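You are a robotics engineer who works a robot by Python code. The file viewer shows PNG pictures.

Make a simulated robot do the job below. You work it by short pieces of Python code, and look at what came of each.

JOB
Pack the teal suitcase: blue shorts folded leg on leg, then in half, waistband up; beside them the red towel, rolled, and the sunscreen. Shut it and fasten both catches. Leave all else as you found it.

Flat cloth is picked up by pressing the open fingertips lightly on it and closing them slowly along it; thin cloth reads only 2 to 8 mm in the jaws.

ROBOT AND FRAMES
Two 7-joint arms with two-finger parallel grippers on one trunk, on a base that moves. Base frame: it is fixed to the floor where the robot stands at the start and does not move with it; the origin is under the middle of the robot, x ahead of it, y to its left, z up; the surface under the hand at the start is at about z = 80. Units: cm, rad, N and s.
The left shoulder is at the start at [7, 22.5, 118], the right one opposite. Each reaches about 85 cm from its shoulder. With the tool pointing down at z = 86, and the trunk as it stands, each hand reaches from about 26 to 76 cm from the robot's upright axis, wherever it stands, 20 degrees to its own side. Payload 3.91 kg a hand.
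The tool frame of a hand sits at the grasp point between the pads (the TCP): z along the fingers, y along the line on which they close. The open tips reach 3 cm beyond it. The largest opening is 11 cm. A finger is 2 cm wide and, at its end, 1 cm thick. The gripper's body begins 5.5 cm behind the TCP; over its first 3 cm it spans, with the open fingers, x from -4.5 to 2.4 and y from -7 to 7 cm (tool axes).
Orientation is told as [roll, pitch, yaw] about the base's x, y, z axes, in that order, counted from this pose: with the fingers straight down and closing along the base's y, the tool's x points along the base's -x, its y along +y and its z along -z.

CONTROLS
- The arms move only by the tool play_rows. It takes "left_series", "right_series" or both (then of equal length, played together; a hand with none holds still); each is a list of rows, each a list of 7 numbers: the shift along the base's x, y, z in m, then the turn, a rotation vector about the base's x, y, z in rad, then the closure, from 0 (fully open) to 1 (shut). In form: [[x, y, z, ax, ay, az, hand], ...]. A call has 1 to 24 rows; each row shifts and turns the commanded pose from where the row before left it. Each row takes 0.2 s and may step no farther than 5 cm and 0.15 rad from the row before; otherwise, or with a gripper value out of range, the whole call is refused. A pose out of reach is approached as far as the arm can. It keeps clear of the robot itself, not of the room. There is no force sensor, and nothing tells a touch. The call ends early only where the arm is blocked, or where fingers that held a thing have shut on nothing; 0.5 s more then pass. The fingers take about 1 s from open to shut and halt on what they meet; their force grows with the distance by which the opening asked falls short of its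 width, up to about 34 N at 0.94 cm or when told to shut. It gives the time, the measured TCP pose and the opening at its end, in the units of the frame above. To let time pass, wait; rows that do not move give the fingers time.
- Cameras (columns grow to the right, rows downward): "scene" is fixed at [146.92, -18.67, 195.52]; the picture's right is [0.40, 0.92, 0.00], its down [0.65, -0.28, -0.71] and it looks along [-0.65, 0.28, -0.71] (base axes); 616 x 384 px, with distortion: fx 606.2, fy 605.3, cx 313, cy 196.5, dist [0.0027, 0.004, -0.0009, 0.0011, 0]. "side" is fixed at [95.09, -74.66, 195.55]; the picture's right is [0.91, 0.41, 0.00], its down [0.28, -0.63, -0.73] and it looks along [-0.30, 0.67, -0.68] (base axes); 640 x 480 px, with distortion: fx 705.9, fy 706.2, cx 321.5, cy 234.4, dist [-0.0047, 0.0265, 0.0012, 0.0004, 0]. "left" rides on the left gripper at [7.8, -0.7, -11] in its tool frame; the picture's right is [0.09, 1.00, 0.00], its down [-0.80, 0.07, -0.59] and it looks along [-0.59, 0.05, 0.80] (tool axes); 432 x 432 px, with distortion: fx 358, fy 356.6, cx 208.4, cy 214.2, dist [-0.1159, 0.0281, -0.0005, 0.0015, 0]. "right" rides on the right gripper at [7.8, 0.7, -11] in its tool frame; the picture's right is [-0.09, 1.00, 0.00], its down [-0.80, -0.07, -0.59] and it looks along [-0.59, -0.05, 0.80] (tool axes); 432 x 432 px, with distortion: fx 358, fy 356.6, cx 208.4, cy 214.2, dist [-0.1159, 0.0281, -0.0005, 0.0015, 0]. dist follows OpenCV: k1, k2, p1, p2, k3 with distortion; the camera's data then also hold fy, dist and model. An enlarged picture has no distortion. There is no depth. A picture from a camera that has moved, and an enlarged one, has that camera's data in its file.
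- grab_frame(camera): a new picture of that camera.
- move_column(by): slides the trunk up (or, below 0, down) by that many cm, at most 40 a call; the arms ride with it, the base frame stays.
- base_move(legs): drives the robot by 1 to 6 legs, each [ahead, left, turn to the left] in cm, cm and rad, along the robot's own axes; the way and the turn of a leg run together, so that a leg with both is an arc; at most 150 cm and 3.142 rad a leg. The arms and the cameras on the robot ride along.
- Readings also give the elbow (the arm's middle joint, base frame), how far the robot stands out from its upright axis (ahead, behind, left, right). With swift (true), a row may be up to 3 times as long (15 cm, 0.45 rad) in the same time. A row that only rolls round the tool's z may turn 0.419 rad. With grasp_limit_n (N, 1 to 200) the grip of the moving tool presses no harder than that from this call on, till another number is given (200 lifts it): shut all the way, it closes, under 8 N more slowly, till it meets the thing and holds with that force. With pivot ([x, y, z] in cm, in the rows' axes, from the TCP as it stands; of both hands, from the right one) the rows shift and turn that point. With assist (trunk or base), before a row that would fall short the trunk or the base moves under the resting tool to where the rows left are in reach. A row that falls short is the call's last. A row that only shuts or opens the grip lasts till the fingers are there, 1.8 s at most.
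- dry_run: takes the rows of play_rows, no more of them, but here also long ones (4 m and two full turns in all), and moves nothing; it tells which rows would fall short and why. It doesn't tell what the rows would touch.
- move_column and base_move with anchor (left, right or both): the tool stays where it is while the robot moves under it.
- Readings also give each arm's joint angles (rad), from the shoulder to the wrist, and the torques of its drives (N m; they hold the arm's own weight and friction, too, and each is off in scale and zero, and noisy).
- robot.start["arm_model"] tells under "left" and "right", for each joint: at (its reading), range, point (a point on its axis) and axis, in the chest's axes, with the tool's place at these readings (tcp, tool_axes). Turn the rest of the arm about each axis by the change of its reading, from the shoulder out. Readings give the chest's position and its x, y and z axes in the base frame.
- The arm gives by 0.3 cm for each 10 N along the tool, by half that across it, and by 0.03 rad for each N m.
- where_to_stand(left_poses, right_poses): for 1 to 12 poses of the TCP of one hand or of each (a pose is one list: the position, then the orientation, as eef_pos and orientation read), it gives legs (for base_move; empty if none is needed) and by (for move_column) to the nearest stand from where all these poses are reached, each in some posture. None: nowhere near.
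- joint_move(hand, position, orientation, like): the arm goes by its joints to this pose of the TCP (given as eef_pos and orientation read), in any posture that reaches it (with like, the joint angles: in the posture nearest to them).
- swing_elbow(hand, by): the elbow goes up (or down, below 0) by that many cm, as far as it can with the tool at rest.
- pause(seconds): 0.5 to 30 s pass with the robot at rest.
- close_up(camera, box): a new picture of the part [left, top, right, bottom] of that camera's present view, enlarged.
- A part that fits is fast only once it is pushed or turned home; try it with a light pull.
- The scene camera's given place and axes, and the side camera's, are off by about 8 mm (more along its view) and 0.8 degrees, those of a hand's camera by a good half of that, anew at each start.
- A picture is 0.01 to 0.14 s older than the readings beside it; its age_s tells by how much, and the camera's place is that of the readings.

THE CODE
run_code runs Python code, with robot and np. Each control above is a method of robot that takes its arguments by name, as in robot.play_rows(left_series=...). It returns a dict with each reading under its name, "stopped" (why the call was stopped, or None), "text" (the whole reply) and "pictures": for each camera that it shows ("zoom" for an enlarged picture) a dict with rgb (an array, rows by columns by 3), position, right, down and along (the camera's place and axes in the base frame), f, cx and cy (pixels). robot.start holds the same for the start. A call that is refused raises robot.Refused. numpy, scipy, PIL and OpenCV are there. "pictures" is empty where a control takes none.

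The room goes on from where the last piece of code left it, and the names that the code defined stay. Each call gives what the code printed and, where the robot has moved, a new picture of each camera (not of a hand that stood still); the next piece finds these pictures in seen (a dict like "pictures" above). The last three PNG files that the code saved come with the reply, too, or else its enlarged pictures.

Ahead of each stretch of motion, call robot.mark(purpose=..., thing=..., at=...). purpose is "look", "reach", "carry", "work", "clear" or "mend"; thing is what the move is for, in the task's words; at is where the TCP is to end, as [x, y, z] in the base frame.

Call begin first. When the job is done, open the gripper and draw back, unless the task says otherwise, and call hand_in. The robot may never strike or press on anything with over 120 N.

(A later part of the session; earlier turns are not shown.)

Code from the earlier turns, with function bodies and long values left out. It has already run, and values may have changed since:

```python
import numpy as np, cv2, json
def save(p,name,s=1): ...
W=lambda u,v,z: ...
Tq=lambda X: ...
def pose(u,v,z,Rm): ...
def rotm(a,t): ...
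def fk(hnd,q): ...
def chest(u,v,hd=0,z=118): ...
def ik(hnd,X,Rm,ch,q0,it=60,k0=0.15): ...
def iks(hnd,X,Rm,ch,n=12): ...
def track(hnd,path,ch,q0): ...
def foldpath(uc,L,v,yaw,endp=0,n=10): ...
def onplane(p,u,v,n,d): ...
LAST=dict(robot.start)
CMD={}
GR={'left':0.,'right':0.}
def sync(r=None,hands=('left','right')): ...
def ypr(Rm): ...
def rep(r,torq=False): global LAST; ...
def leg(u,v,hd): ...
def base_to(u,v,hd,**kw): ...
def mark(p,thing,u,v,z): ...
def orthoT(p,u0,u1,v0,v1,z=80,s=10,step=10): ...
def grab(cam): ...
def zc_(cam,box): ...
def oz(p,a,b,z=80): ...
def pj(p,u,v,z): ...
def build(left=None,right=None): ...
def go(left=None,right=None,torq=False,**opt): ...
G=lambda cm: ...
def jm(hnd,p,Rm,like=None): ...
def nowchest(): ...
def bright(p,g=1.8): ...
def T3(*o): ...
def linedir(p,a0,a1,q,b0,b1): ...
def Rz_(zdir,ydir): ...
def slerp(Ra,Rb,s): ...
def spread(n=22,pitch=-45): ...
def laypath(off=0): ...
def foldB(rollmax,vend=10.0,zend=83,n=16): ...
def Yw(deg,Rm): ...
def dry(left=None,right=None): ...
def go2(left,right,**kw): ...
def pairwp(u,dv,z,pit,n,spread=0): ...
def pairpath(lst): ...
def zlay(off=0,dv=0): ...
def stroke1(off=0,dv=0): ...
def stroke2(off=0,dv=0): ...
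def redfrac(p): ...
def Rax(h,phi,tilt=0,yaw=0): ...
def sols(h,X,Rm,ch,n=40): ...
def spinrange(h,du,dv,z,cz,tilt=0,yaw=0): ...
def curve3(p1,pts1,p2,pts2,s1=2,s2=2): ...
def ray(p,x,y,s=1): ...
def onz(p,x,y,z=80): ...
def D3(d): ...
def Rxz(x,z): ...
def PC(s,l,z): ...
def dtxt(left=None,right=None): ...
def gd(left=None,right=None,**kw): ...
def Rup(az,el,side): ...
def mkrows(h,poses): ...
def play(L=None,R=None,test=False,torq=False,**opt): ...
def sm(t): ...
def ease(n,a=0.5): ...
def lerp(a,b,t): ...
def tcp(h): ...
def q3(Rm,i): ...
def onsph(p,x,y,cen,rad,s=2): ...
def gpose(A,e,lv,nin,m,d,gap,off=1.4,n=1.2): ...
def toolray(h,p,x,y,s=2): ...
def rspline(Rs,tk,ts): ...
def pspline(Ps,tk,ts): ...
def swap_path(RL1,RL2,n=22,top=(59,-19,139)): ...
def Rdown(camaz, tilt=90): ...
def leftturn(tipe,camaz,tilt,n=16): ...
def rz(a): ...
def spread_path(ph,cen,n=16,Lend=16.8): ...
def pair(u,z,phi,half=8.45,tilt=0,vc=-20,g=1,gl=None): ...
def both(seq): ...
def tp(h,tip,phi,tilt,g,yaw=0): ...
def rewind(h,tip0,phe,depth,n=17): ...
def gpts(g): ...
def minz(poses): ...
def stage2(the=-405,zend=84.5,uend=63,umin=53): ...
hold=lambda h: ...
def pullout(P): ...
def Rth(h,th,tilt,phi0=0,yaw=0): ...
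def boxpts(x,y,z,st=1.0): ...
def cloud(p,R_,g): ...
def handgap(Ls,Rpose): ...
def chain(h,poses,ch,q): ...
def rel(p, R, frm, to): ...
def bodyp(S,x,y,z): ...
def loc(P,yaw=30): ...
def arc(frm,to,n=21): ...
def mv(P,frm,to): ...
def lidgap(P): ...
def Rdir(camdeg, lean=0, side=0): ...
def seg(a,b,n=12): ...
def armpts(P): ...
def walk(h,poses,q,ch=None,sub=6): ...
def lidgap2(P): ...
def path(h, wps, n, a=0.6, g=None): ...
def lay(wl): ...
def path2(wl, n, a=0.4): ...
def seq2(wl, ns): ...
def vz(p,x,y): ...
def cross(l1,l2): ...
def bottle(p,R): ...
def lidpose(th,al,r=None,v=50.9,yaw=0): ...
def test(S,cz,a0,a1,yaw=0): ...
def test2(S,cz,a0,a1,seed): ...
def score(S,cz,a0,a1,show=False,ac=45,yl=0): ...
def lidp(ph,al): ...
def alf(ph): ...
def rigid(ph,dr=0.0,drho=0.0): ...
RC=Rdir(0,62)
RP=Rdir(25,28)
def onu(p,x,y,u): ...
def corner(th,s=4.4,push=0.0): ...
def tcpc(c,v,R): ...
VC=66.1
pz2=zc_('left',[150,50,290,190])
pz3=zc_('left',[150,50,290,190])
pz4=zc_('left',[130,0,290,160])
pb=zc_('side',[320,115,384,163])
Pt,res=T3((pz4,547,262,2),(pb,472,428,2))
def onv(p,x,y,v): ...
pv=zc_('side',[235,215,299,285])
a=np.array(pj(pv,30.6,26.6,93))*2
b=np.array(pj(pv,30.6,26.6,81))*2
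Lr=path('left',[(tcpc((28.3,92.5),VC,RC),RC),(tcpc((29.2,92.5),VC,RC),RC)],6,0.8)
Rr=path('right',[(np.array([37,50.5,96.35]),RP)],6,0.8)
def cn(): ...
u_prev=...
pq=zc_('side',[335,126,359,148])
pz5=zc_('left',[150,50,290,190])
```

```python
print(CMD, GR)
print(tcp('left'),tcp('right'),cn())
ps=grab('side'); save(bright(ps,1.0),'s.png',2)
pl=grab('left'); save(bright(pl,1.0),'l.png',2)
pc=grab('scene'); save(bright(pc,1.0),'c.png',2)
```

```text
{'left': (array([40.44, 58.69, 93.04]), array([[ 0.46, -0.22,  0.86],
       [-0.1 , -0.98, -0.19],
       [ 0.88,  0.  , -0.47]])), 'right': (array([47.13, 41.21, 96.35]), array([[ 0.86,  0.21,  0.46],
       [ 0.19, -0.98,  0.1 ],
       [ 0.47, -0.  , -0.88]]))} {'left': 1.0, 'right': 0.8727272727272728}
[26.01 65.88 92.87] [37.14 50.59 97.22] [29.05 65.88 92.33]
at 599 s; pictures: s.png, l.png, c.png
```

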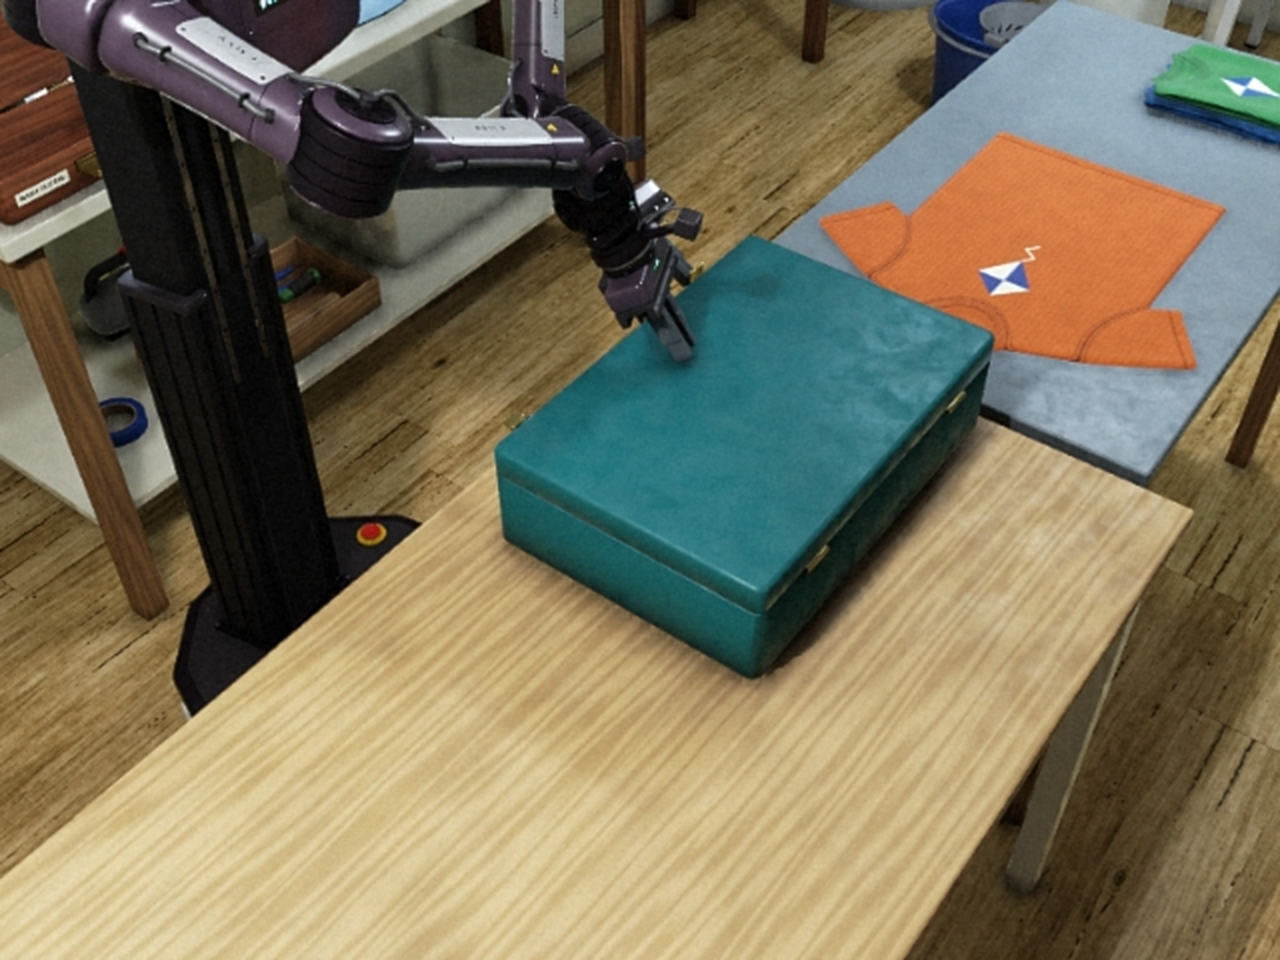

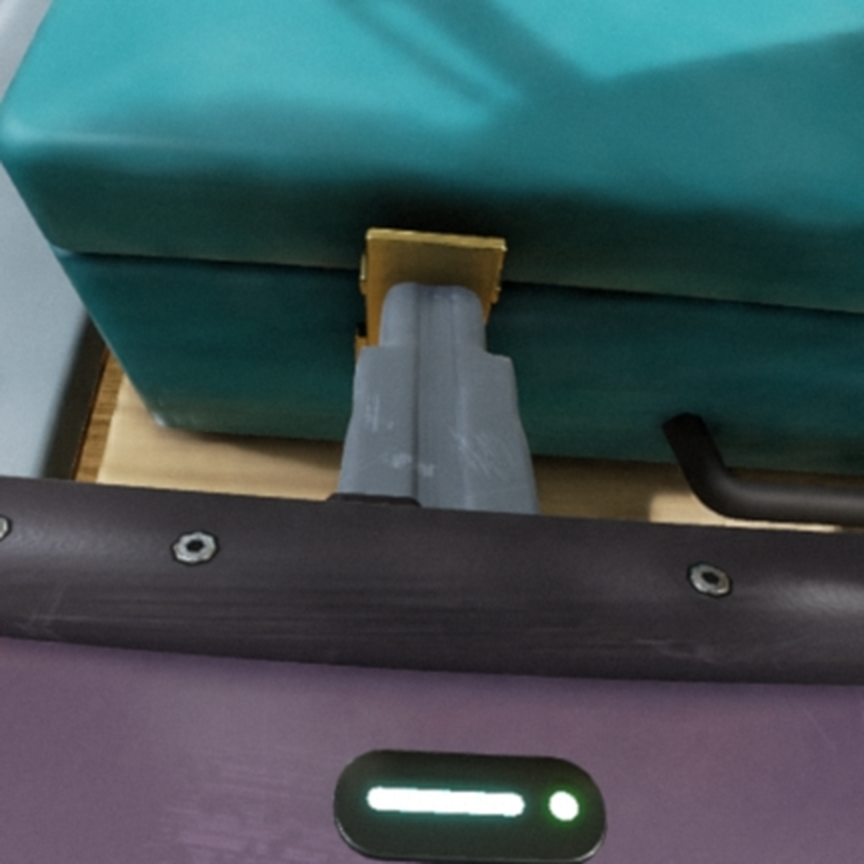

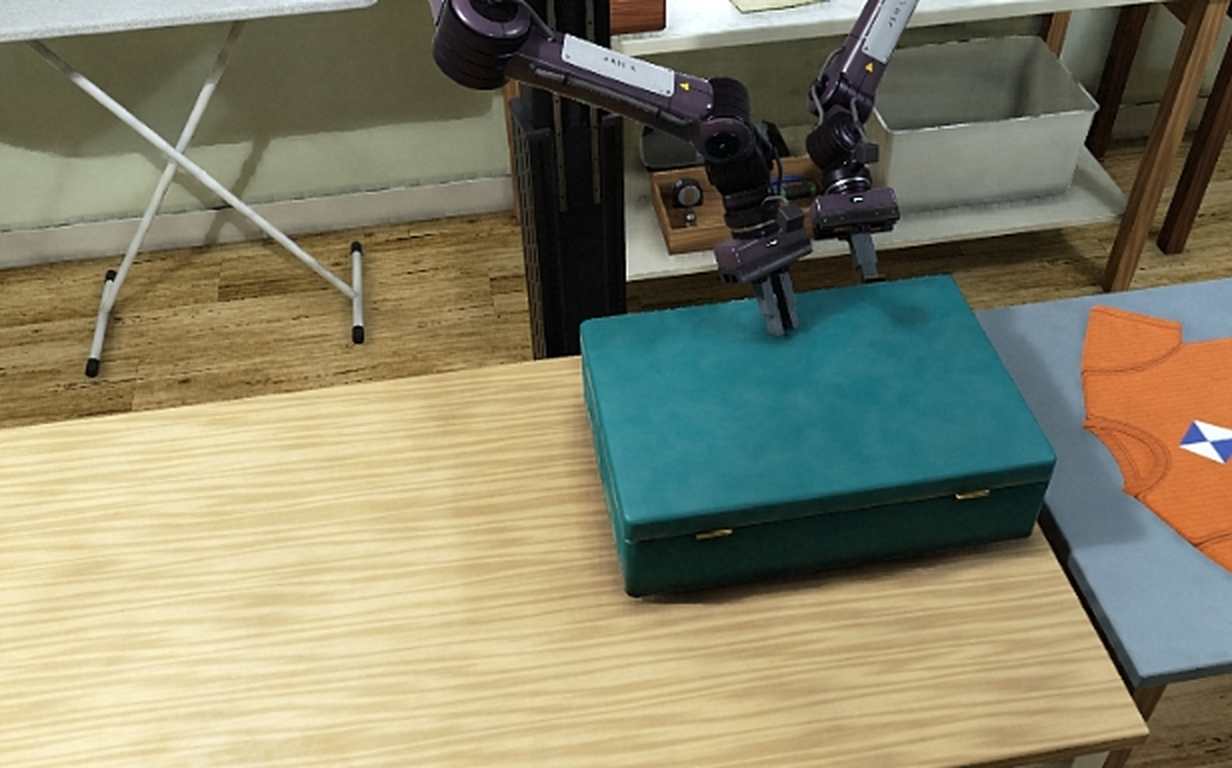

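```python
from scipy.spatial import cKDTree
qL=np.array(LAST['left_joint angles']); qR=np.array(LAST['right_joint angles'])
RP_=CMD['right'][1]
pr=tcp('right')
oR=walk('right',[(pr,RP_),(pr,RP_)],qR)
AR=armpts(oR[-1][3]); print('right arm joints',np.round([Tq(p) for p in oR[-1][3]],0))
CR=cloud(pr,RP_,GR['right'])
for yaw in (0,-10,-15):
    Rc=Rdir(yaw,62)
    cs=[((22.6,86.8)),((24.9,86.3))]+[tuple(corner(t)) for t in (18,46,72)]+[(29.7,92.5)]
    poses=[(tcp('left'),RC),(tcpc((24,91.5),64,RC),RC),(tcpc((21.5,89),52,Rdir(yaw/2,62)),Rdir(yaw/2,62))]+[(tcpc(c,36.2,Rc),Rc) for c in cs]
    o=walk('left',poses,qL)
    print('yaw',yaw)
    for (q,e,a,P),(p,R_) in zip(o,poses[1:]):
        AL=armpts(P); CL=cloud(p,R_,1.0)
        print(np.round(p,1),'err %.2f %.3f'%(e,a),np.round(q,2),'arm-arm %.1f'%cKDTree(AR).query(AL)[0].min(),'Lhand-Rarm %.1f'%cKDTree(AR).query(CL)[0].min(),'hand-hand %.1f'%cKDTree(CR).query(CL)[0].min(),'Larm-Rhand %.1f'%cKDTree(CR).query(AL)[0].min(),'elbow',np.round(Tq(P[3])))
```

```text
right arm joints [[ -4.  20. 142.]
 [ -3.  13. 142.]
 [  5.  13. 138.]
 [ 24.  17. 129.]
 [ 31.  43. 120.]
 [ 29.  47. 114.]
 [ 31.  48. 109.]]
yaw 0
[21. 64. 92.] err 0.00 0.000 [ 0.25  1.03 -1.6   1.76  0.91 -0.34 -2.2 ] arm-arm 29.6 Lhand-Rarm 20.0 hand-hand 13.4 Larm-Rhand 22.8 elbow [-11.  82. 125.]
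[18.5 52.  89.5] err 0.00 0.000 [ 0.1   0.7  -1.57  1.67  1.08 -0.38 -2.47] arm-arm 28.5 Lhand-Rarm 17.7 hand-hand 12.8 Larm-Rhand 23.5 elbow [-11.  75. 118.]
[19.6 36.2 87.3] err 0.00 0.000 [ 0.07  0.21 -1.59  1.3   1.17 -0.42 -2.61] arm-arm 30.7 Lhand-Rarm 19.8 hand-hand 16.1 Larm-Rhand 26.3 elbow [ -9.  62. 112.]
[21.9 36.2 86.8] err 0.00 0.000 [ 0.14  0.19 -1.63  1.25  1.14 -0.48 -2.54] arm-arm 29.2 Lhand-Rarm 18.3 hand-hand 14.3 Larm-Rhand 24.6 elbow [ -7.  62. 112.]
[22.  36.2 88.5] err 0.00 0.000 [ 0.18  0.21 -1.68  1.32  1.17 -0.53 -2.56] arm-arm 28.2 Lhand-Rarm 17.5 hand-hand 13.6 Larm-Rhand 23.9 elbow [ -6.  62. 112.]
[22.6 36.2 90.6] err 0.00 0.000 [ 0.21  0.23 -1.68  1.4   1.2  -0.58 -2.62] arm-arm 26.7 Lhand-Rarm 15.6 hand-hand 12.1 Larm-Rhand 22.7 elbow [ -5.  63. 113.]
[24.  36.2 92.1] err 0.00 0.000 [ 0.25  0.24 -1.69  1.45  1.2  -0.63 -2.63] arm-arm 24.8 Lhand-Rarm 13.6 hand-hand 10.3 Larm-Rhand 21.1 elbow [ -4.  64. 113.]
[26.7 36.2 93. ] err 0.00 0.000 [ 0.34  0.24 -1.71  1.44  1.16 -0.7  -2.58] arm-arm 22.5 Lhand-Rarm 11.4 hand-hand 7.8 Larm-Rhand 18.6 elbow [ -2.  64. 114.]
yaw -10
[21. 64. 92.] err 0.00 0.000 [ 0.25  1.03 -1.6   1.76  0.91 -0.34 -2.2 ] arm-arm 29.6 Lhand-Rarm 20.0 hand-hand 13.4 Larm-Rhand 22.8 elbow [-11.  82. 125.]
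[18.5 52.3 89.5] err 0.00 0.000 [ 0.13  0.76 -1.59  1.69  1.   -0.33 -2.44] arm-arm 28.6 Lhand-Rarm 17.9 hand-hand 13.0 Larm-Rhand 23.4 elbow [-11.  77. 119.]
[19.6 36.7 87.3] err 0.00 0.000 [ 0.15  0.34 -1.66  1.41  1.03 -0.39 -2.57] arm-arm 29.6 Lhand-Rarm 18.9 hand-hand 15.3 Larm-Rhand 25.1 elbow [ -8.  66. 113.]
[21.9 36.7 86.8] err 0.00 0.000 [ 0.23  0.32 -1.71  1.35  1.   -0.44 -2.48] arm-arm 28.1 Lhand-Rarm 17.4 hand-hand 13.4 Larm-Rhand 23.4 elbow [ -5.  66. 113.]
[22.  36.7 88.5] err 0.00 0.000 [ 0.27  0.34 -1.76  1.43  1.03 -0.5  -2.5 ] arm-arm 27.1 Lhand-Rarm 16.5 hand-hand 12.8 Larm-Rhand 22.7 elbow [ -4.  67. 114.]
[22.7 36.7 90.6] err 0.00 0.000 [ 0.31  0.37 -1.77  1.51  1.05 -0.55 -2.53] arm-arm 25.5 Lhand-Rarm 14.9 hand-hand 11.3 Larm-Rhand 21.4 elbow [ -4.  68. 114.]
[24.1 36.7 92.1] err 0.00 0.000 [ 0.36  0.38 -1.78  1.55  1.03 -0.6  -2.53] arm-arm 23.7 Lhand-Rarm 13.0 hand-hand 9.5 Larm-Rhand 19.8 elbow [ -2.  68. 115.]
[26.7 36.7 93. ] err 0.00 0.000 [ 0.44  0.37 -1.79  1.55  0.98 -0.65 -2.47] arm-arm 21.2 Lhand-Rarm 10.8 hand-hand 6.9 Larm-Rhand 17.3 elbow [ -0.  68. 116.]
yaw -15
[21. 64. 92.] err 0.00 0.000 [ 0.25  1.03 -1.6   1.76  0.91 -0.34 -2.2 ] arm-arm 29.6 Lhand-Rarm 20.0 hand-hand 13.4 Larm-Rhand 22.8 elbow [-11.  82. 125.]
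[18.5 52.4 89.5] err 0.00 0.000 [ 0.15  0.79 -1.6   1.7   0.96 -0.3  -2.43] arm-arm 28.7 Lhand-Rarm 18.0 hand-hand 13.0 Larm-Rhand 23.3 elbow [-11.  77. 119.]
[19.7 37.  87.3] err 0.00 0.000 [ 0.19  0.4  -1.69  1.45  0.95 -0.37 -2.54] arm-arm 29.0 Lhand-Rarm 18.4 hand-hand 14.8 Larm-Rhand 24.4 elbow [ -7.  68. 114.]
[22.  37.  86.8] err 0.00 0.000 [ 0.27  0.38 -1.74  1.4   0.92 -0.41 -2.46] arm-arm 27.5 Lhand-Rarm 16.9 hand-hand 12.9 Larm-Rhand 22.7 elbow [ -5.  68. 114.]
[22.1 37.  88.5] err 0.00 0.000 [ 0.31  0.4  -1.78  1.47  0.95 -0.46 -2.47] arm-arm 26.5 Lhand-Rarm 16.0 hand-hand 12.3 Larm-Rhand 21.9 elbow [ -4.  68. 115.]
[22.7 37.  90.6] err 0.00 0.000 [ 0.35  0.43 -1.79  1.55  0.96 -0.51 -2.49] arm-arm 24.9 Lhand-Rarm 14.6 hand-hand 10.8 Larm-Rhand 20.7 elbow [ -3.  69. 115.]
[24.1 37.  92.1] err 0.00 0.000 [ 0.4   0.44 -1.8   1.59  0.94 -0.56 -2.48] arm-arm 23.0 Lhand-Rarm 12.6 hand-hand 9.0 Larm-Rhand 19.0 elbow [ -2.  70. 116.]
[26.8 37.  93. ] err 0.00 0.000 [ 0.47  0.43 -1.8   1.59  0.88 -0.6  -2.42] arm-arm 20.4 Lhand-Rarm 10.5 hand-hand 6.5 Larm-Rhand 16.5 elbow [  0.  70. 117.]
at 599 s; pictures: none, as the robot has not moved
```

```python
V2=36.2
pe=tcpc((22.4,86.8),V2,RC)
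mark('reach','right catch',*pe)
L=path('left',[(tcpc((26.0,92.3),65.3,RC),RC),(tcpc((22.5,90.6),58,RC),RC),(tcpc((21.3,88.0),45,RC),RC),(pe,RC)],16,0.6)
print(np.round([l[0]+2.93*q3(RC,2)+0.95*q3(RC,0) for l in L],1))
r=play(L)
print(cn())
pl=grab('left'); save(bright(pl,1.2),'l.png',2)
z1=zc_('side',[325,116,369,158]); save(bright(z1,1.3),'z1.png',1)
z2=zc_('side',[236,185,290,235]); save(bright(z2,1.3),'z2.png',1)
```

```text
[[28.5 66.  92.5]
 [26.9 65.7 92.4]
 [25.6 65.  92.2]
 [24.4 63.5 91.9]
 [23.3 61.1 91.3]
 [22.6 58.4 90.7]
 [22.2 55.8 90.1]
 [21.8 53.1 89.5]
 [21.5 50.4 89. ]
 [21.4 47.7 88.5]
 [21.3 45.1 88. ]
 [21.4 42.7 87.7]
 [21.6 40.6 87.3]
 [21.9 38.8 87.1]
 [22.2 37.3 86.9]
 [22.4 36.2 86.8]]
left 16 rows; max step 2.9 cm 0.000 rad
L uvz [19.51 36.15 87.33] ypr [-180.   -61.9    0.3] gap 0.0 err [ 0.15 -0.05 -0.01] q [ 0.15  0.21 -1.74  1.29  1.25 -0.52 -2.55] elb [ -6.  62. 112.]
R uvz [37.16 50.59 97.22] ypr [-152.2  -25.6   12.9] gap 1.33 err [0.16 0.09 0.87] q [ 1.25  0.05 -1.87  1.27 -0.85 -0.61 -0.74] elb [ 26.  18. 132.]
t 603.0 base [-12.77  33.51] 9.9 chest z 141.67
[22.55 36.15 86.79]
at 603 s; pictures: scene, left, side, l.png, z1.png, z2.png
```

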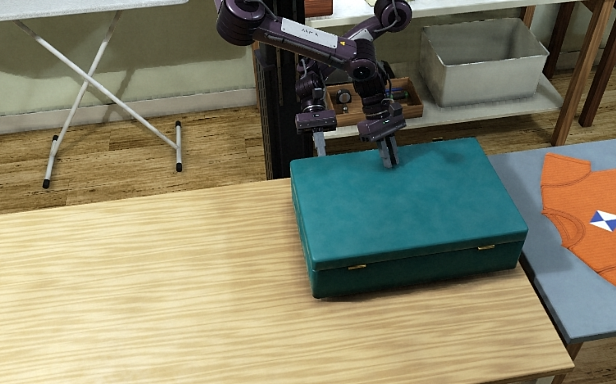

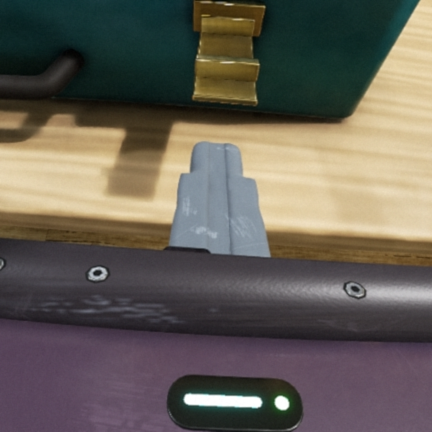

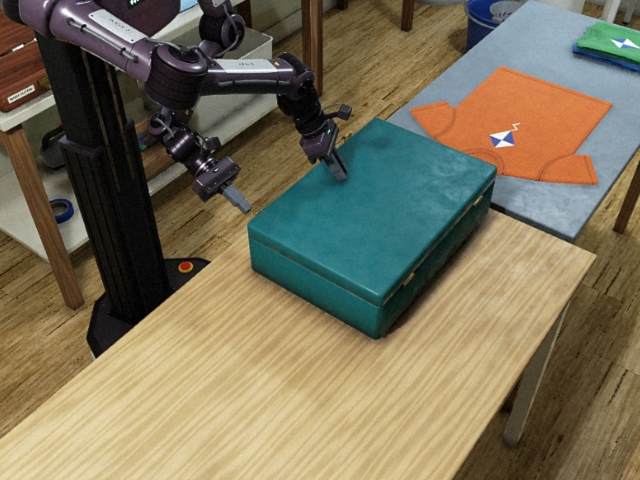

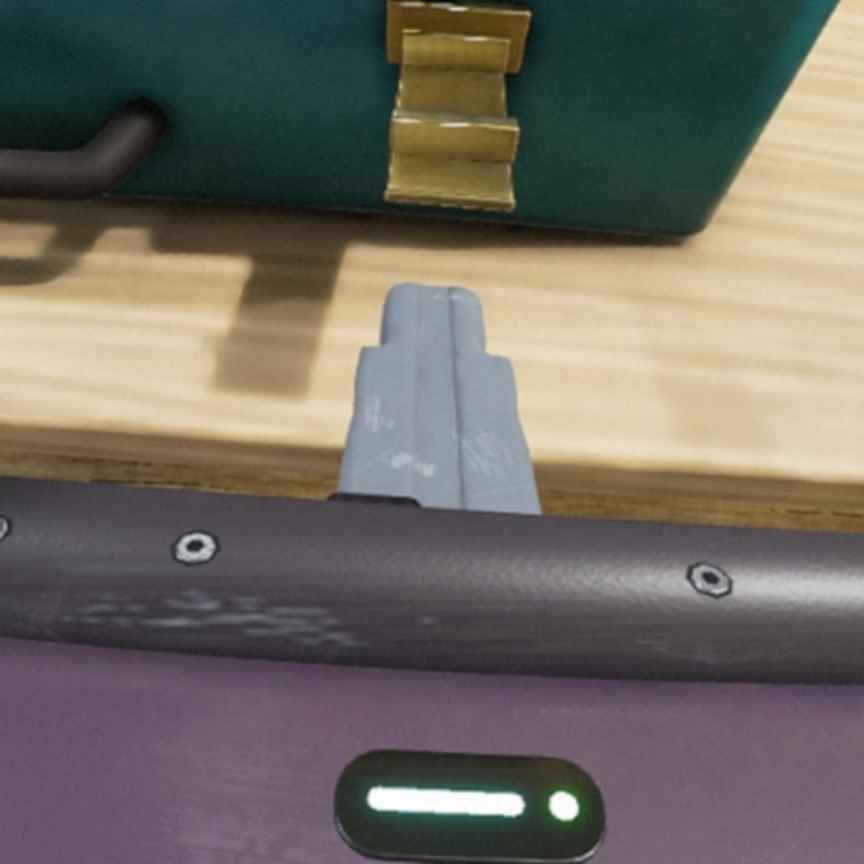

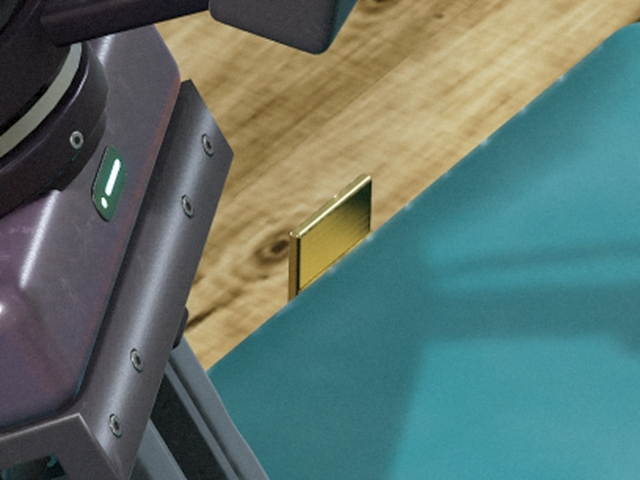

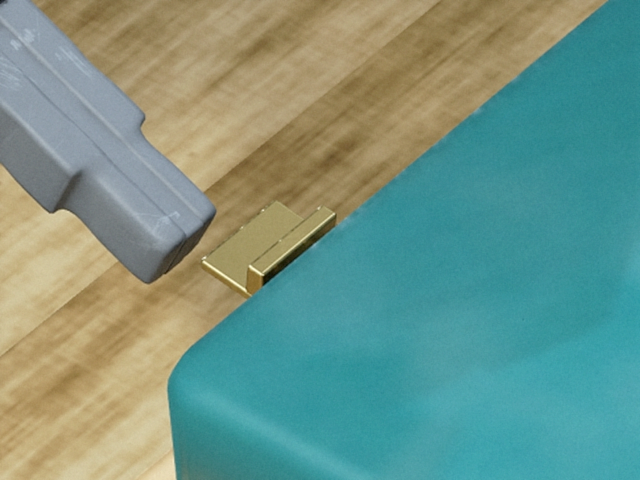

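```python
print(T3((pl,514,207,2),(z2,202,261,1)))
print(T3((pl,387,197,2),(z2,277,201,1)))
print('finger tip corners',T3((pl,480,290,2),(z2,165,274,1)),T3((pl,390,287,2),(z2,214,208,1)))
print(cn())
print([np.round(corner(t),2) for t in (6,18,32,46,60,72,80)])
```

```text
(array([24.24, 34.74, 87.82]), [0.15, 0.15])
(array([24.28, 37.44, 87.79]), [0.18, 0.18])
finger tip corners (array([22.85, 35.12, 86.51]), [0.04, 0.04]) (array([22.53, 37.17, 86.92]), [0.09, 0.09])
[22.55 36.15 86.79]
[array([25.09, 87.02]), array([25.03, 87.97]), array([25.21, 89.07]), array([25.64, 90.1 ]), array([26.32, 90.99]), array([27.05, 91.6 ]), array([27.6 , 91.92])]
at 603 s; pictures: none, as the robot has not moved
```

```python
V2=36.15
cs=[(23.8,86.45),(24.9,86.45)]+[tuple(corner(t)) for t in (6,18,32,46,60,72,80)]+[(28.0,92.1),(28.5,92.4),(28.9,92.5),(29.2,92.5)]
mark('work','right catch',*tcpc((29.7,92.5),V2,RC))
L=[(tcpc(c,V2,RC),RC,1.0) for c in cs]
r=play(L,torq=True)
print(cn())
pl=grab('left'); save(bright(pl,1.2),'l.png',2)
z2=zc_('side',[244,175,284,215]); save(bright(z2,1.3),'z2.png',1)
```

```text
left 13 rows; max step 1.4 cm 0.000 rad
L uvz [25.69 35.96 92.91] ypr [179.7 -61.5  -0. ] gap 0.0 err [-0.47 -0.19 -0.13] q [ 0.28  0.25 -1.67  1.47  1.18 -0.66 -2.65] elb [ -3.  64. 113.]
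   tq [11.73, -6.32, 9.53, 5.59, 1.14, 1.99, -0.13]
R uvz [37.15 50.59 97.22] ypr [-152.1  -25.7   12.9] gap 1.33 err [0.15 0.09 0.87] q [ 1.25  0.05 -1.87  1.27 -0.84 -0.6  -0.74] elb [ 26.  18. 132.]
   tq [8.08, -1.42, 2.42, 1.34, -0.42, 1.26, -0.01]
t 606.0 base [-12.79  33.51] 9.9 chest z 141.71
[28.73 35.96 92.37]
at 606 s; pictures: scene, left, side, l.png, z2.png
```

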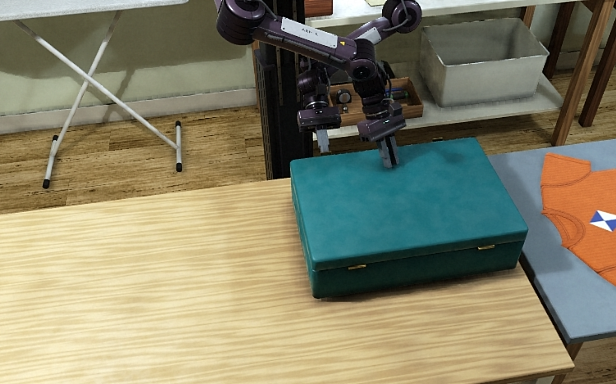

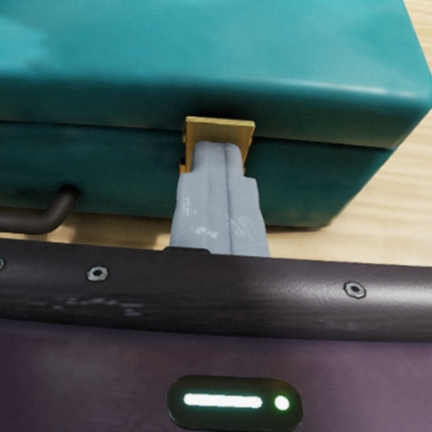

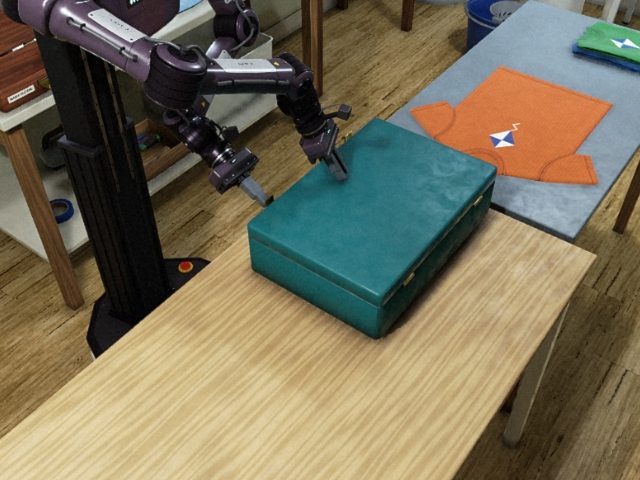

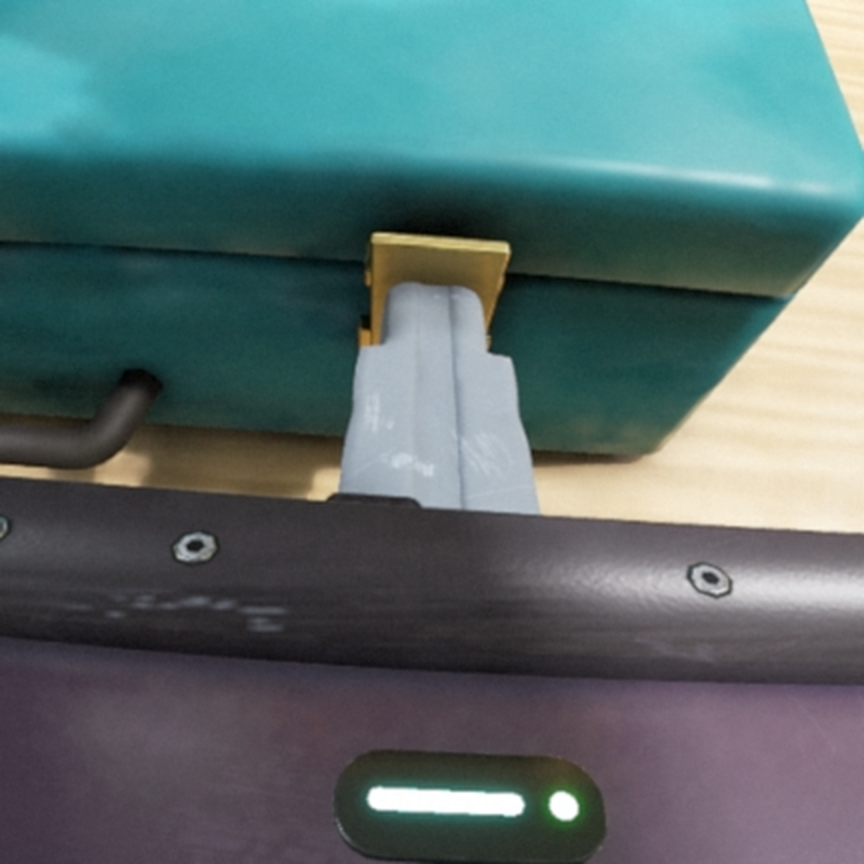

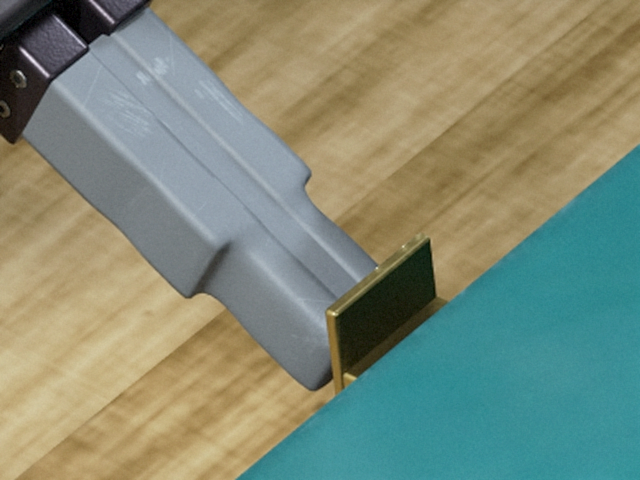

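```python
u0=cn()[0]
for uu in (29.5,29.75,30.0,30.25):
    r=play([(tcpc((uu,92.5),V2,RC),RC,1.0)],torq=True)
    c=cn(); print('cmd',uu,'corner',c)
    if c[0]>u0+0.2: break
pl=grab('left'); save(bright(pl,1.2),'l.png',2)
z3=zc_('side',[244,175,284,215]); save(bright(z3,1.3),'z3.png',1)
```

```text
left 1 rows; max step 0.3 cm 0.000 rad
L uvz [26.   35.99 92.98] ypr [179.6 -61.4  -0. ] gap 0.0 err [-0.47 -0.16 -0.06] q [ 0.28  0.25 -1.67  1.47  1.16 -0.66 -2.64] elb [ -3.  64. 113.]
   tq [11.31, -6.75, 9.54, 5.8, 1.41, 2.25, -0.14]
R uvz [37.16 50.59 97.23] ypr [-152.1  -25.7   12.9] gap 1.33 err [0.16 0.09 0.88] q [ 1.25  0.04 -1.87  1.27 -0.84 -0.6  -0.75] elb [ 26.  18. 132.]
   tq [8.44, -1.14, 2.39, 1.9, -0.44, 1.16, 0.03]
t 606.7 base [-12.79  33.51] 9.9 chest z 141.71
cmd 29.5 corner [29.03 35.99 92.44]
at 607 s; pictures: scene, side, l.png, z3.png
```

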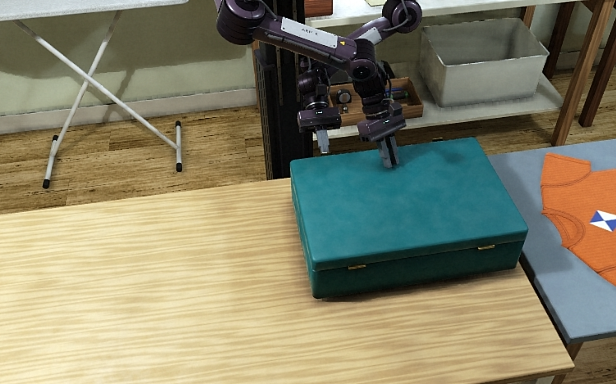

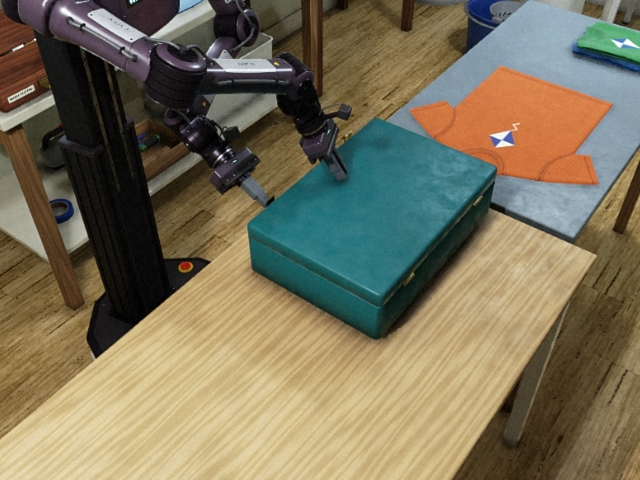

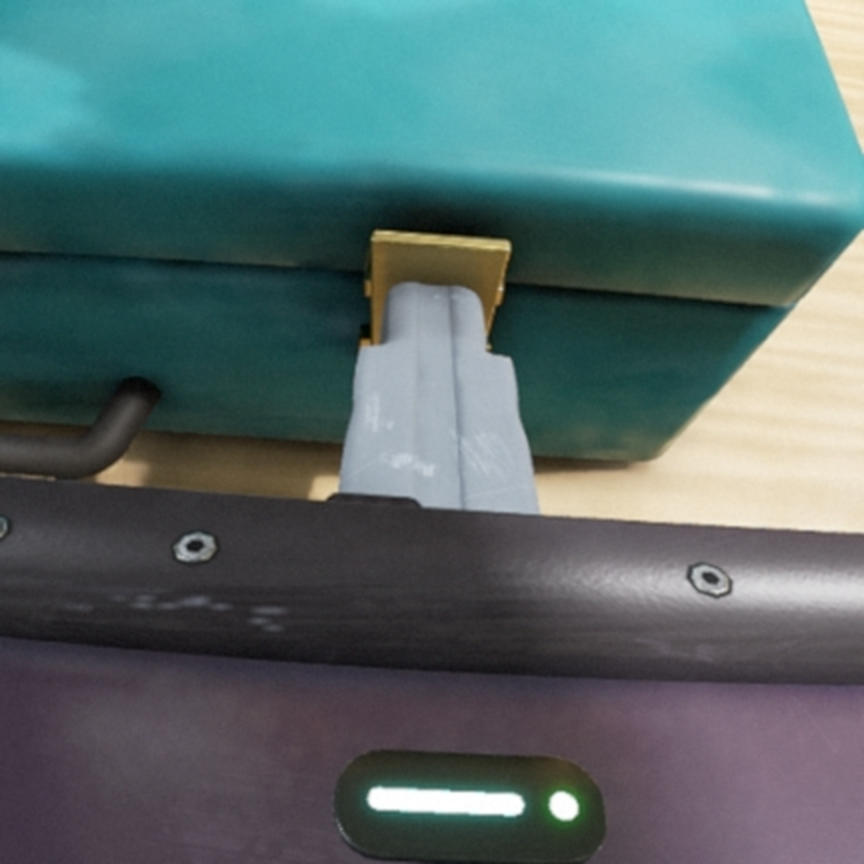

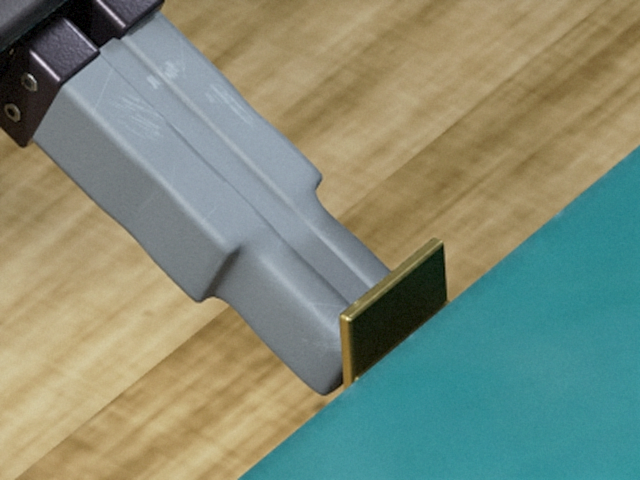

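```python
a=pj(z3,29.4,34.75,93.2); b=pj(z3,29.4,34.75,91.2); print('vertical slope expected',(b[0]-a[0])/(b[1]-a[1]))
print(T3((pl,512,240,2),(z3,343,316,1)),T3((pl,372,230,2),(z3,438,238,1)))
RE=Rdir(20,30)
n=16
Rr_=path('right',[((36.8,50,101),RP_),((35,42,108),RP_),((31,26,111),RE),((28,18,111),RE)],n,0.6,g=0.0)
pt=tcpc((27.6,90.3),50.95,RC)
Lr_=path('left',[(tcpc((27.2,92.3),36.6,RC),RC),(tcpc((25.8,91.5),41,RC),RC),(tcpc((26.3,90.6),48.5,RC),RC),(pt,RC)],n,0.6)
for l,r_ in zip(Lr_,Rr_):
    print(np.round(l[0]+2.93*q3(RC,2)+0.95*q3(RC,0),1),np.round(r_[0],1),round(r_[2],2),handgap([l],r_))
play(Lr_,Rr_,test=True)
qR=np.array(LAST['right_joint angles']); qL=np.array(LAST['left_joint angles'])
oR=walk('right',[(tcp('right'),RP_)]+[(x[0],x[1]) for x in Rr_],qR,sub=2)
oL=walk('left',[(tcp('left'),RC)]+[(x[0],x[1]) for x in Lr_],qL,sub=2)
for (q,e,a,P),(q2,e2,a2,P2),l in zip(oR,oL,Lr_):
    AR=armpts(P); print(np.round(q,2),'%.2f'%e,'arm-arm %.1f'%cKDTree(AR).query(armpts(P2))[0].min(),'Lhand-Rarm %.1f'%cKDTree(AR).query(cloud(*l))[0].min(),np.round(Tq(P[3])))
```

```text
vertical slope expected 0.07275106858398896
(array([29.38, 34.64, 93.86]), [0.07, 0.07]) (array([29.38, 37.39, 93.84]), [0.07, 0.07])
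[28.8 36.2 92.5] [37.  50.5 97.8] 0.79 [8.6]
[28.  36.3 92.4] [36.9 50.3 99.6] 0.72 [9.9]
[27.2 36.6 92.3] [ 36.8  49.9 101.5] 0.64 [11.1]
[26.7 37.2 92.2] [ 36.4  48.6 103.6] 0.56 [11.]
[26.2 38.3 91.9] [ 35.9  46.3 105.7] 0.48 [10.5]
[25.9 39.8 91.7] [ 35.3  43.4 107.4] 0.41 [10.2]
[25.8 41.2 91.5] [ 34.7  40.6 108.5] 0.33 [10.3]
[25.8 42.6 91.3] [ 34.   37.6 109.3] 0.25 [10.8]
[25.9 44.1 91.1] [ 33.2  34.4 110.1] 0.17 [11.4]
[26.  45.5 90.9] [ 32.4  31.2 110.6] 0.09 [12.5]
[26.1 46.8 90.8] [ 31.6  28.1 110.9] 0.02 [14.2]
[26.2 48.  90.7] [ 30.8  25.4 111. ] 0.0 [16.5]
[26.4 49.  90.5] [ 30.  23. 111.] 0.0 [18.9]
[26.8 49.8 90.4] [ 29.2  20.9 111. ] 0.0 [20.9]
[27.3 50.5 90.4] [ 28.5  19.2 111. ] 0.0 [22.4]
[27.6 51.  90.3] [ 28.  18. 111.] 0.0 [23.5]
left 16 rows; max step 1.6 cm 0.000 rad
right 16 rows; max step 3.4 cm 0.019 rad
every row is in reach
[ 1.21  0.08 -1.78  1.27 -0.87 -0.64 -0.81] 0.00 arm-arm 23.3 Lhand-Rarm 12.5 [ 25.  17. 131.]
[ 1.19  0.11 -1.7   1.31 -0.94 -0.68 -0.83] 0.00 arm-arm 24.6 Lhand-Rarm 14.0 [ 25.  16. 131.]
[ 1.19  0.14 -1.63  1.37 -1.01 -0.71 -0.82] 0.00 arm-arm 25.8 Lhand-Rarm 15.0 [ 25.  15. 131.]
[ 1.2   0.19 -1.58  1.45 -1.09 -0.73 -0.78] 0.00 arm-arm 26.6 Lhand-Rarm 15.4 [ 25.  14. 131.]
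[ 1.22  0.27 -1.55  1.57 -1.16 -0.73 -0.72] 0.00 arm-arm 27.2 Lhand-Rarm 15.8 [ 26.  12. 132.]
[ 1.26  0.36 -1.56  1.7  -1.21 -0.71 -0.65] 0.00 arm-arm 27.9 Lhand-Rarm 16.9 [ 26.   9. 133.]
[ 1.31  0.45 -1.59  1.82 -1.22 -0.68 -0.59] 0.00 arm-arm 28.7 Lhand-Rarm 17.5 [ 26.   6. 135.]
[ 1.36  0.54 -1.63  1.93 -1.22 -0.67 -0.54] 0.00 arm-arm 29.7 Lhand-Rarm 18.7 [ 25.   4. 136.]
[ 1.41  0.65 -1.67  2.04 -1.21 -0.66 -0.51] 0.00 arm-arm 31.4 Lhand-Rarm 20.8 [ 25.   1. 138.]
[ 1.44  0.76 -1.7   2.14 -1.19 -0.66 -0.51] 0.00 arm-arm 33.4 Lhand-Rarm 23.3 [ 23.  -2. 139.]
[ 1.44  0.88 -1.71  2.22 -1.16 -0.67 -0.55] 0.00 arm-arm 35.6 Lhand-Rarm 26.1 [ 21.  -5. 139.]
[ 1.42  1.   -1.71  2.29 -1.13 -0.68 -0.61] 0.00 arm-arm 37.8 Lhand-Rarm 28.8 [ 19.  -8. 139.]
[ 1.38  1.13 -1.69  2.35 -1.08 -0.68 -0.7 ] 0.00 arm-arm 39.9 Lhand-Rarm 31.4 [ 16. -11. 139.]
[ 1.34  1.24 -1.65  2.39 -1.04 -0.68 -0.79] 0.00 arm-arm 41.7 Lhand-Rarm 33.7 [ 13. -13. 139.]
[ 1.28  1.33 -1.62  2.42 -1.   -0.67 -0.87] 0.00 arm-arm 43.2 Lhand-Rarm 35.6 [ 11. -14. 139.]
[ 1.23  1.4  -1.58  2.44 -0.96 -0.65 -0.93] 0.00 arm-arm 44.3 Lhand-Rarm 37.0 [  9. -15. 139.]
at 607 s; pictures: scene, side
```

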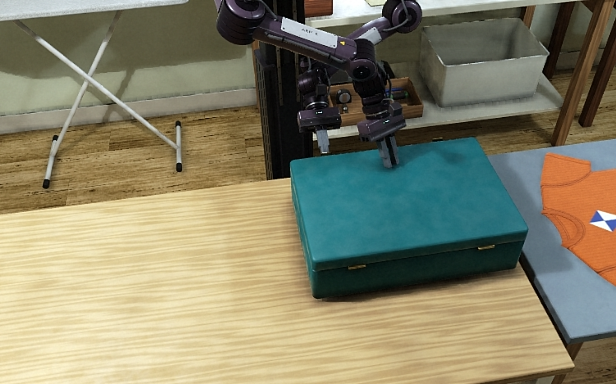

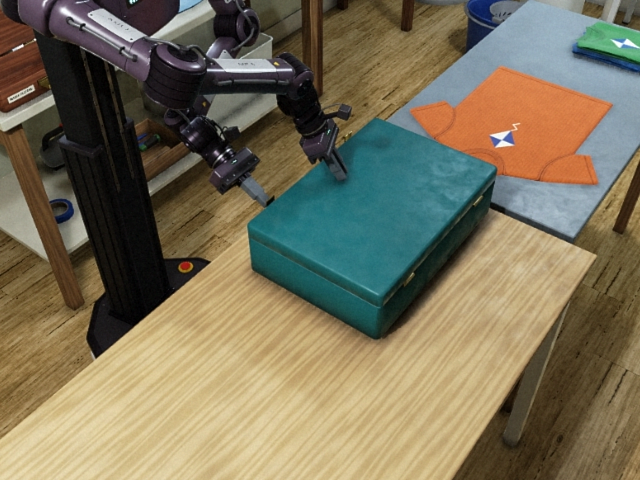

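```python
Rr_=path('right',[((36.8,50,101),RP_),((35.5,42,108),RP_),((33.5,29,110.5),RE),((32,22,110.5),RE)],n,0.6,g=0.0)
g0=GR['right']
Rr_=[(p,R_,g0*(1-np.clip((i-1)/10,0,1))) for i,(p,R_,g) in enumerate(Rr_)]
mark('reach','suitcase lid (light pull to check the catches)',*pt)
r=play(Lr_,Rr_,torq=True)
print(cn())
pl=grab('left'); save(bright(pl,1.3),'l.png',2)
z1=zc_('side',[335,126,359,148]); save(bright(z1,1.3),'z1.png',1)
z4=zc_('side',[244,175,284,215]); save(bright(z4,1.3),'z4.png',1)
```

```text
left 16 rows; max step 1.6 cm 0.000 rad
right 16 rows; max step 3.1 cm 0.020 rad
L uvz [24.66 50.77 90.8 ] ypr [179.9 -61.8   0.2] gap 0.0 err [ 0.09 -0.18 -0.04] q [ 0.31  0.67 -1.69  1.65  1.04 -0.53 -2.4 ] elb [ -5.  75. 118.]
   tq [6.02, 4.13, 4.35, 5.53, 1.07, 0.84, -0.04]
R uvz [ 32.17  22.04 110.51] ypr [-157.1  -28.    11.3] gap 11.0 err [0.17 0.04 0.01] q [ 1.47  1.15 -1.78  2.31 -1.01 -0.65 -0.76] elb [ 16. -11. 140.]
   tq [10.3, 0.29, 7.1, 1.67, 0.59, -0.3, 0.07]
t 611.3 base [-12.77  33.51] 9.9 chest z 141.59
[27.69 50.77 90.26]
at 611 s; pictures: scene, right, left, side, l.png, z1.png, z4.png
```

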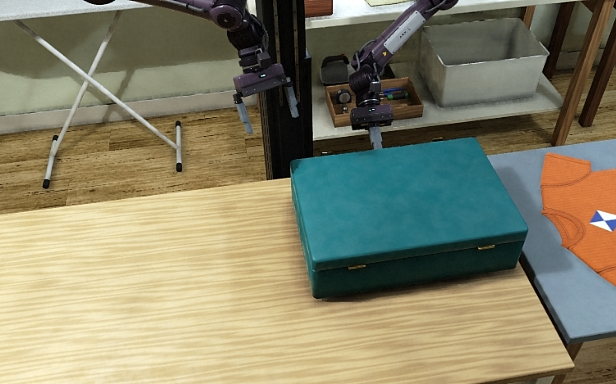

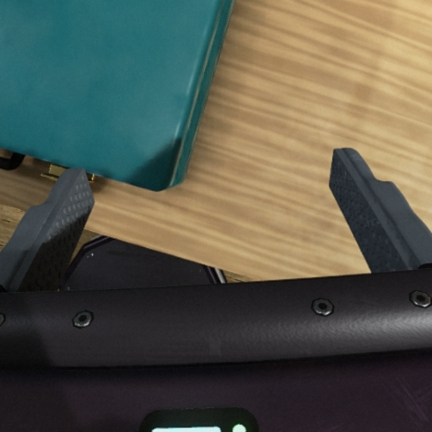

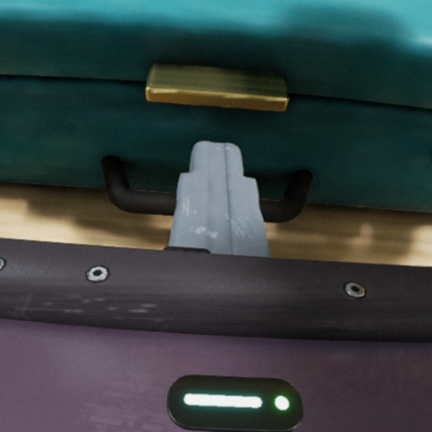

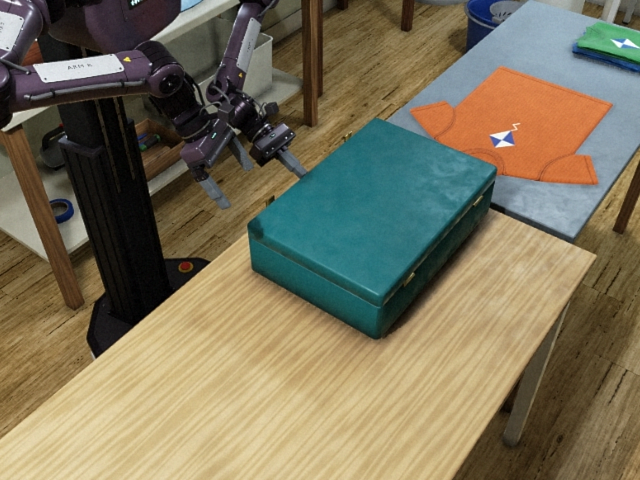

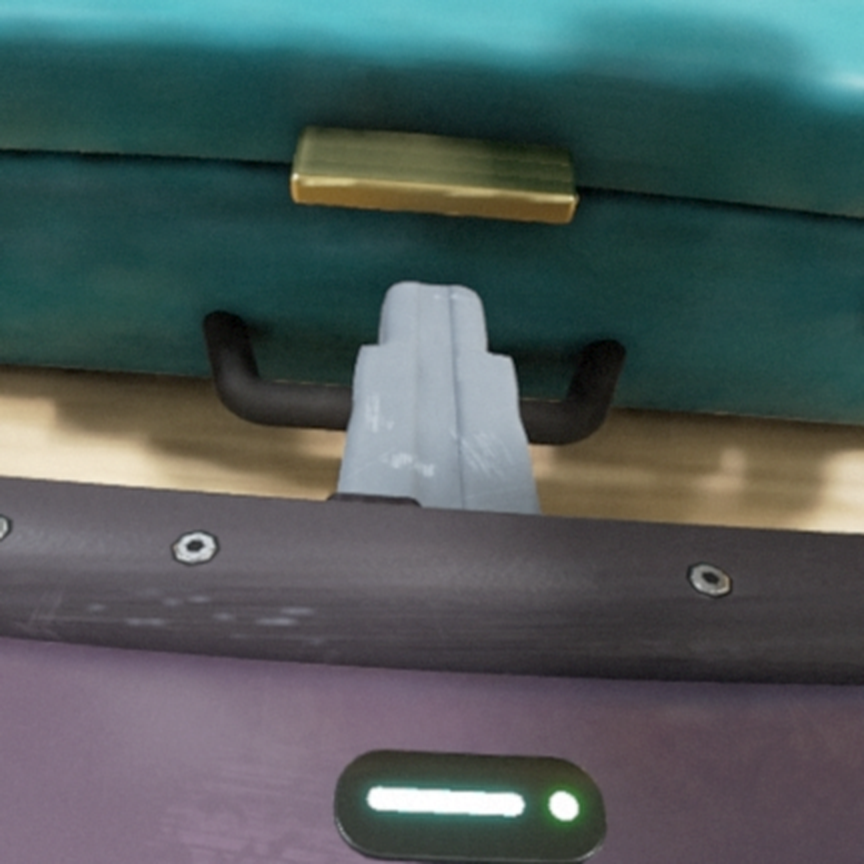

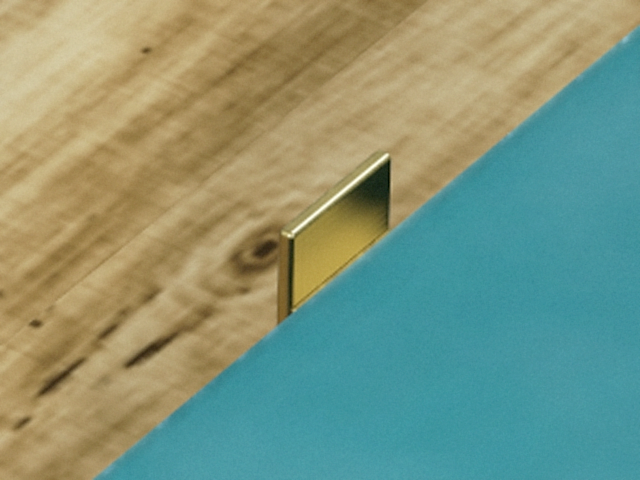

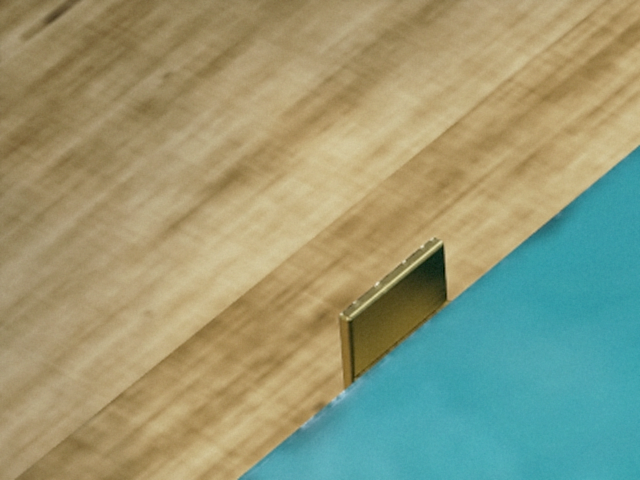

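```python
print('root',onu(pl,304/2,127/2,30.5),onu(pl,571/2,147/2,30.5))
for u in (28.2,28.5,28.8,29.1,29.4):
    print(u,'top',onu(pl,291/2,175/2,u),onu(pl,578/2,197/2,u),'low',onu(pl,293/2,202/2,u),onu(pl,573/2,224/2,u))
print('seam',onu(pl,280/2,163/2,30.5))
```

```text
root [30.5  53.76 91.89] [30.5  48.12 91.94]
28.2 top [28.2  53.65 92.8 ] [28.2  48.35 92.82] low [28.2  53.68 92.09] [28.2  48.26 92.09]
28.5 top [28.5  53.72 92.49] [28.5  48.25 92.52] low [28.5  53.74 91.76] [28.5  48.16 91.76]
28.8 top [28.8  53.78 92.19] [28.8  48.15 92.22] low [28.8  53.81 91.44] [28.8  48.05 91.44]
29.1 top [29.1  53.85 91.89] [29.1  48.05 91.92] low [29.1  53.87 91.11] [29.1  47.95 91.11]
29.4 top [29.4  53.91 91.58] [29.4  47.95 91.61] low [29.4  53.94 90.79] [29.4  47.85 90.79]
seam [30.5  54.37 90.82]
at 611 s; pictures: none, as the robot has not moved
```

```python
cs=[(28.5,90.1),(29.4,90.05),(29.85,90.3),(29.85,90.75),(29.85,91.05),(29.85,91.25)]
mark('work','suitcase lid (light pull to check the catches)',*tcpc(cs[-1],50.95,RC))
r=play([(tcpc(c,50.95,RC),RC,1.0) for c in cs],torq=True)
print(cn())
pl2=grab('left'); save(bright(pl2,1.3),'l.png',2)
z5=zc_('side',[335,126,359,148]); save(bright(z5,1.3),'z1.png',1)
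z6=zc_('side',[244,175,284,215]); save(bright(z6,1.3),'z4.png',1)
```

```text
left 6 rows; max step 0.9 cm 0.000 rad
L uvz [26.88 50.81 91.47] ypr [179.9 -61.2   0.2] gap 0.0 err [ 0.07 -0.14 -0.32] q [ 0.35  0.67 -1.66  1.66  0.97 -0.57 -2.38] elb [ -4.  75. 118.]
   tq [12.28, 1.5, 10.91, 8.78, 2.82, 2.79, -0.06]
R uvz [ 32.19  22.06 110.53] ypr [-157.1  -28.    11.3] gap 11.0 err [0.19 0.06 0.03] q [ 1.48  1.15 -1.78  2.32 -1.01 -0.65 -0.76] elb [ 16. -11. 140.]
   tq [9.42, 1.25, 7.17, 1.81, 0.75, -0.42, -0.06]
t 613.0 base [-12.78  33.51] 9.9 chest z 141.57
[29.92 50.81 90.93]
at 613 s; pictures: scene, left, side, l.png, z1.png, z4.png
```

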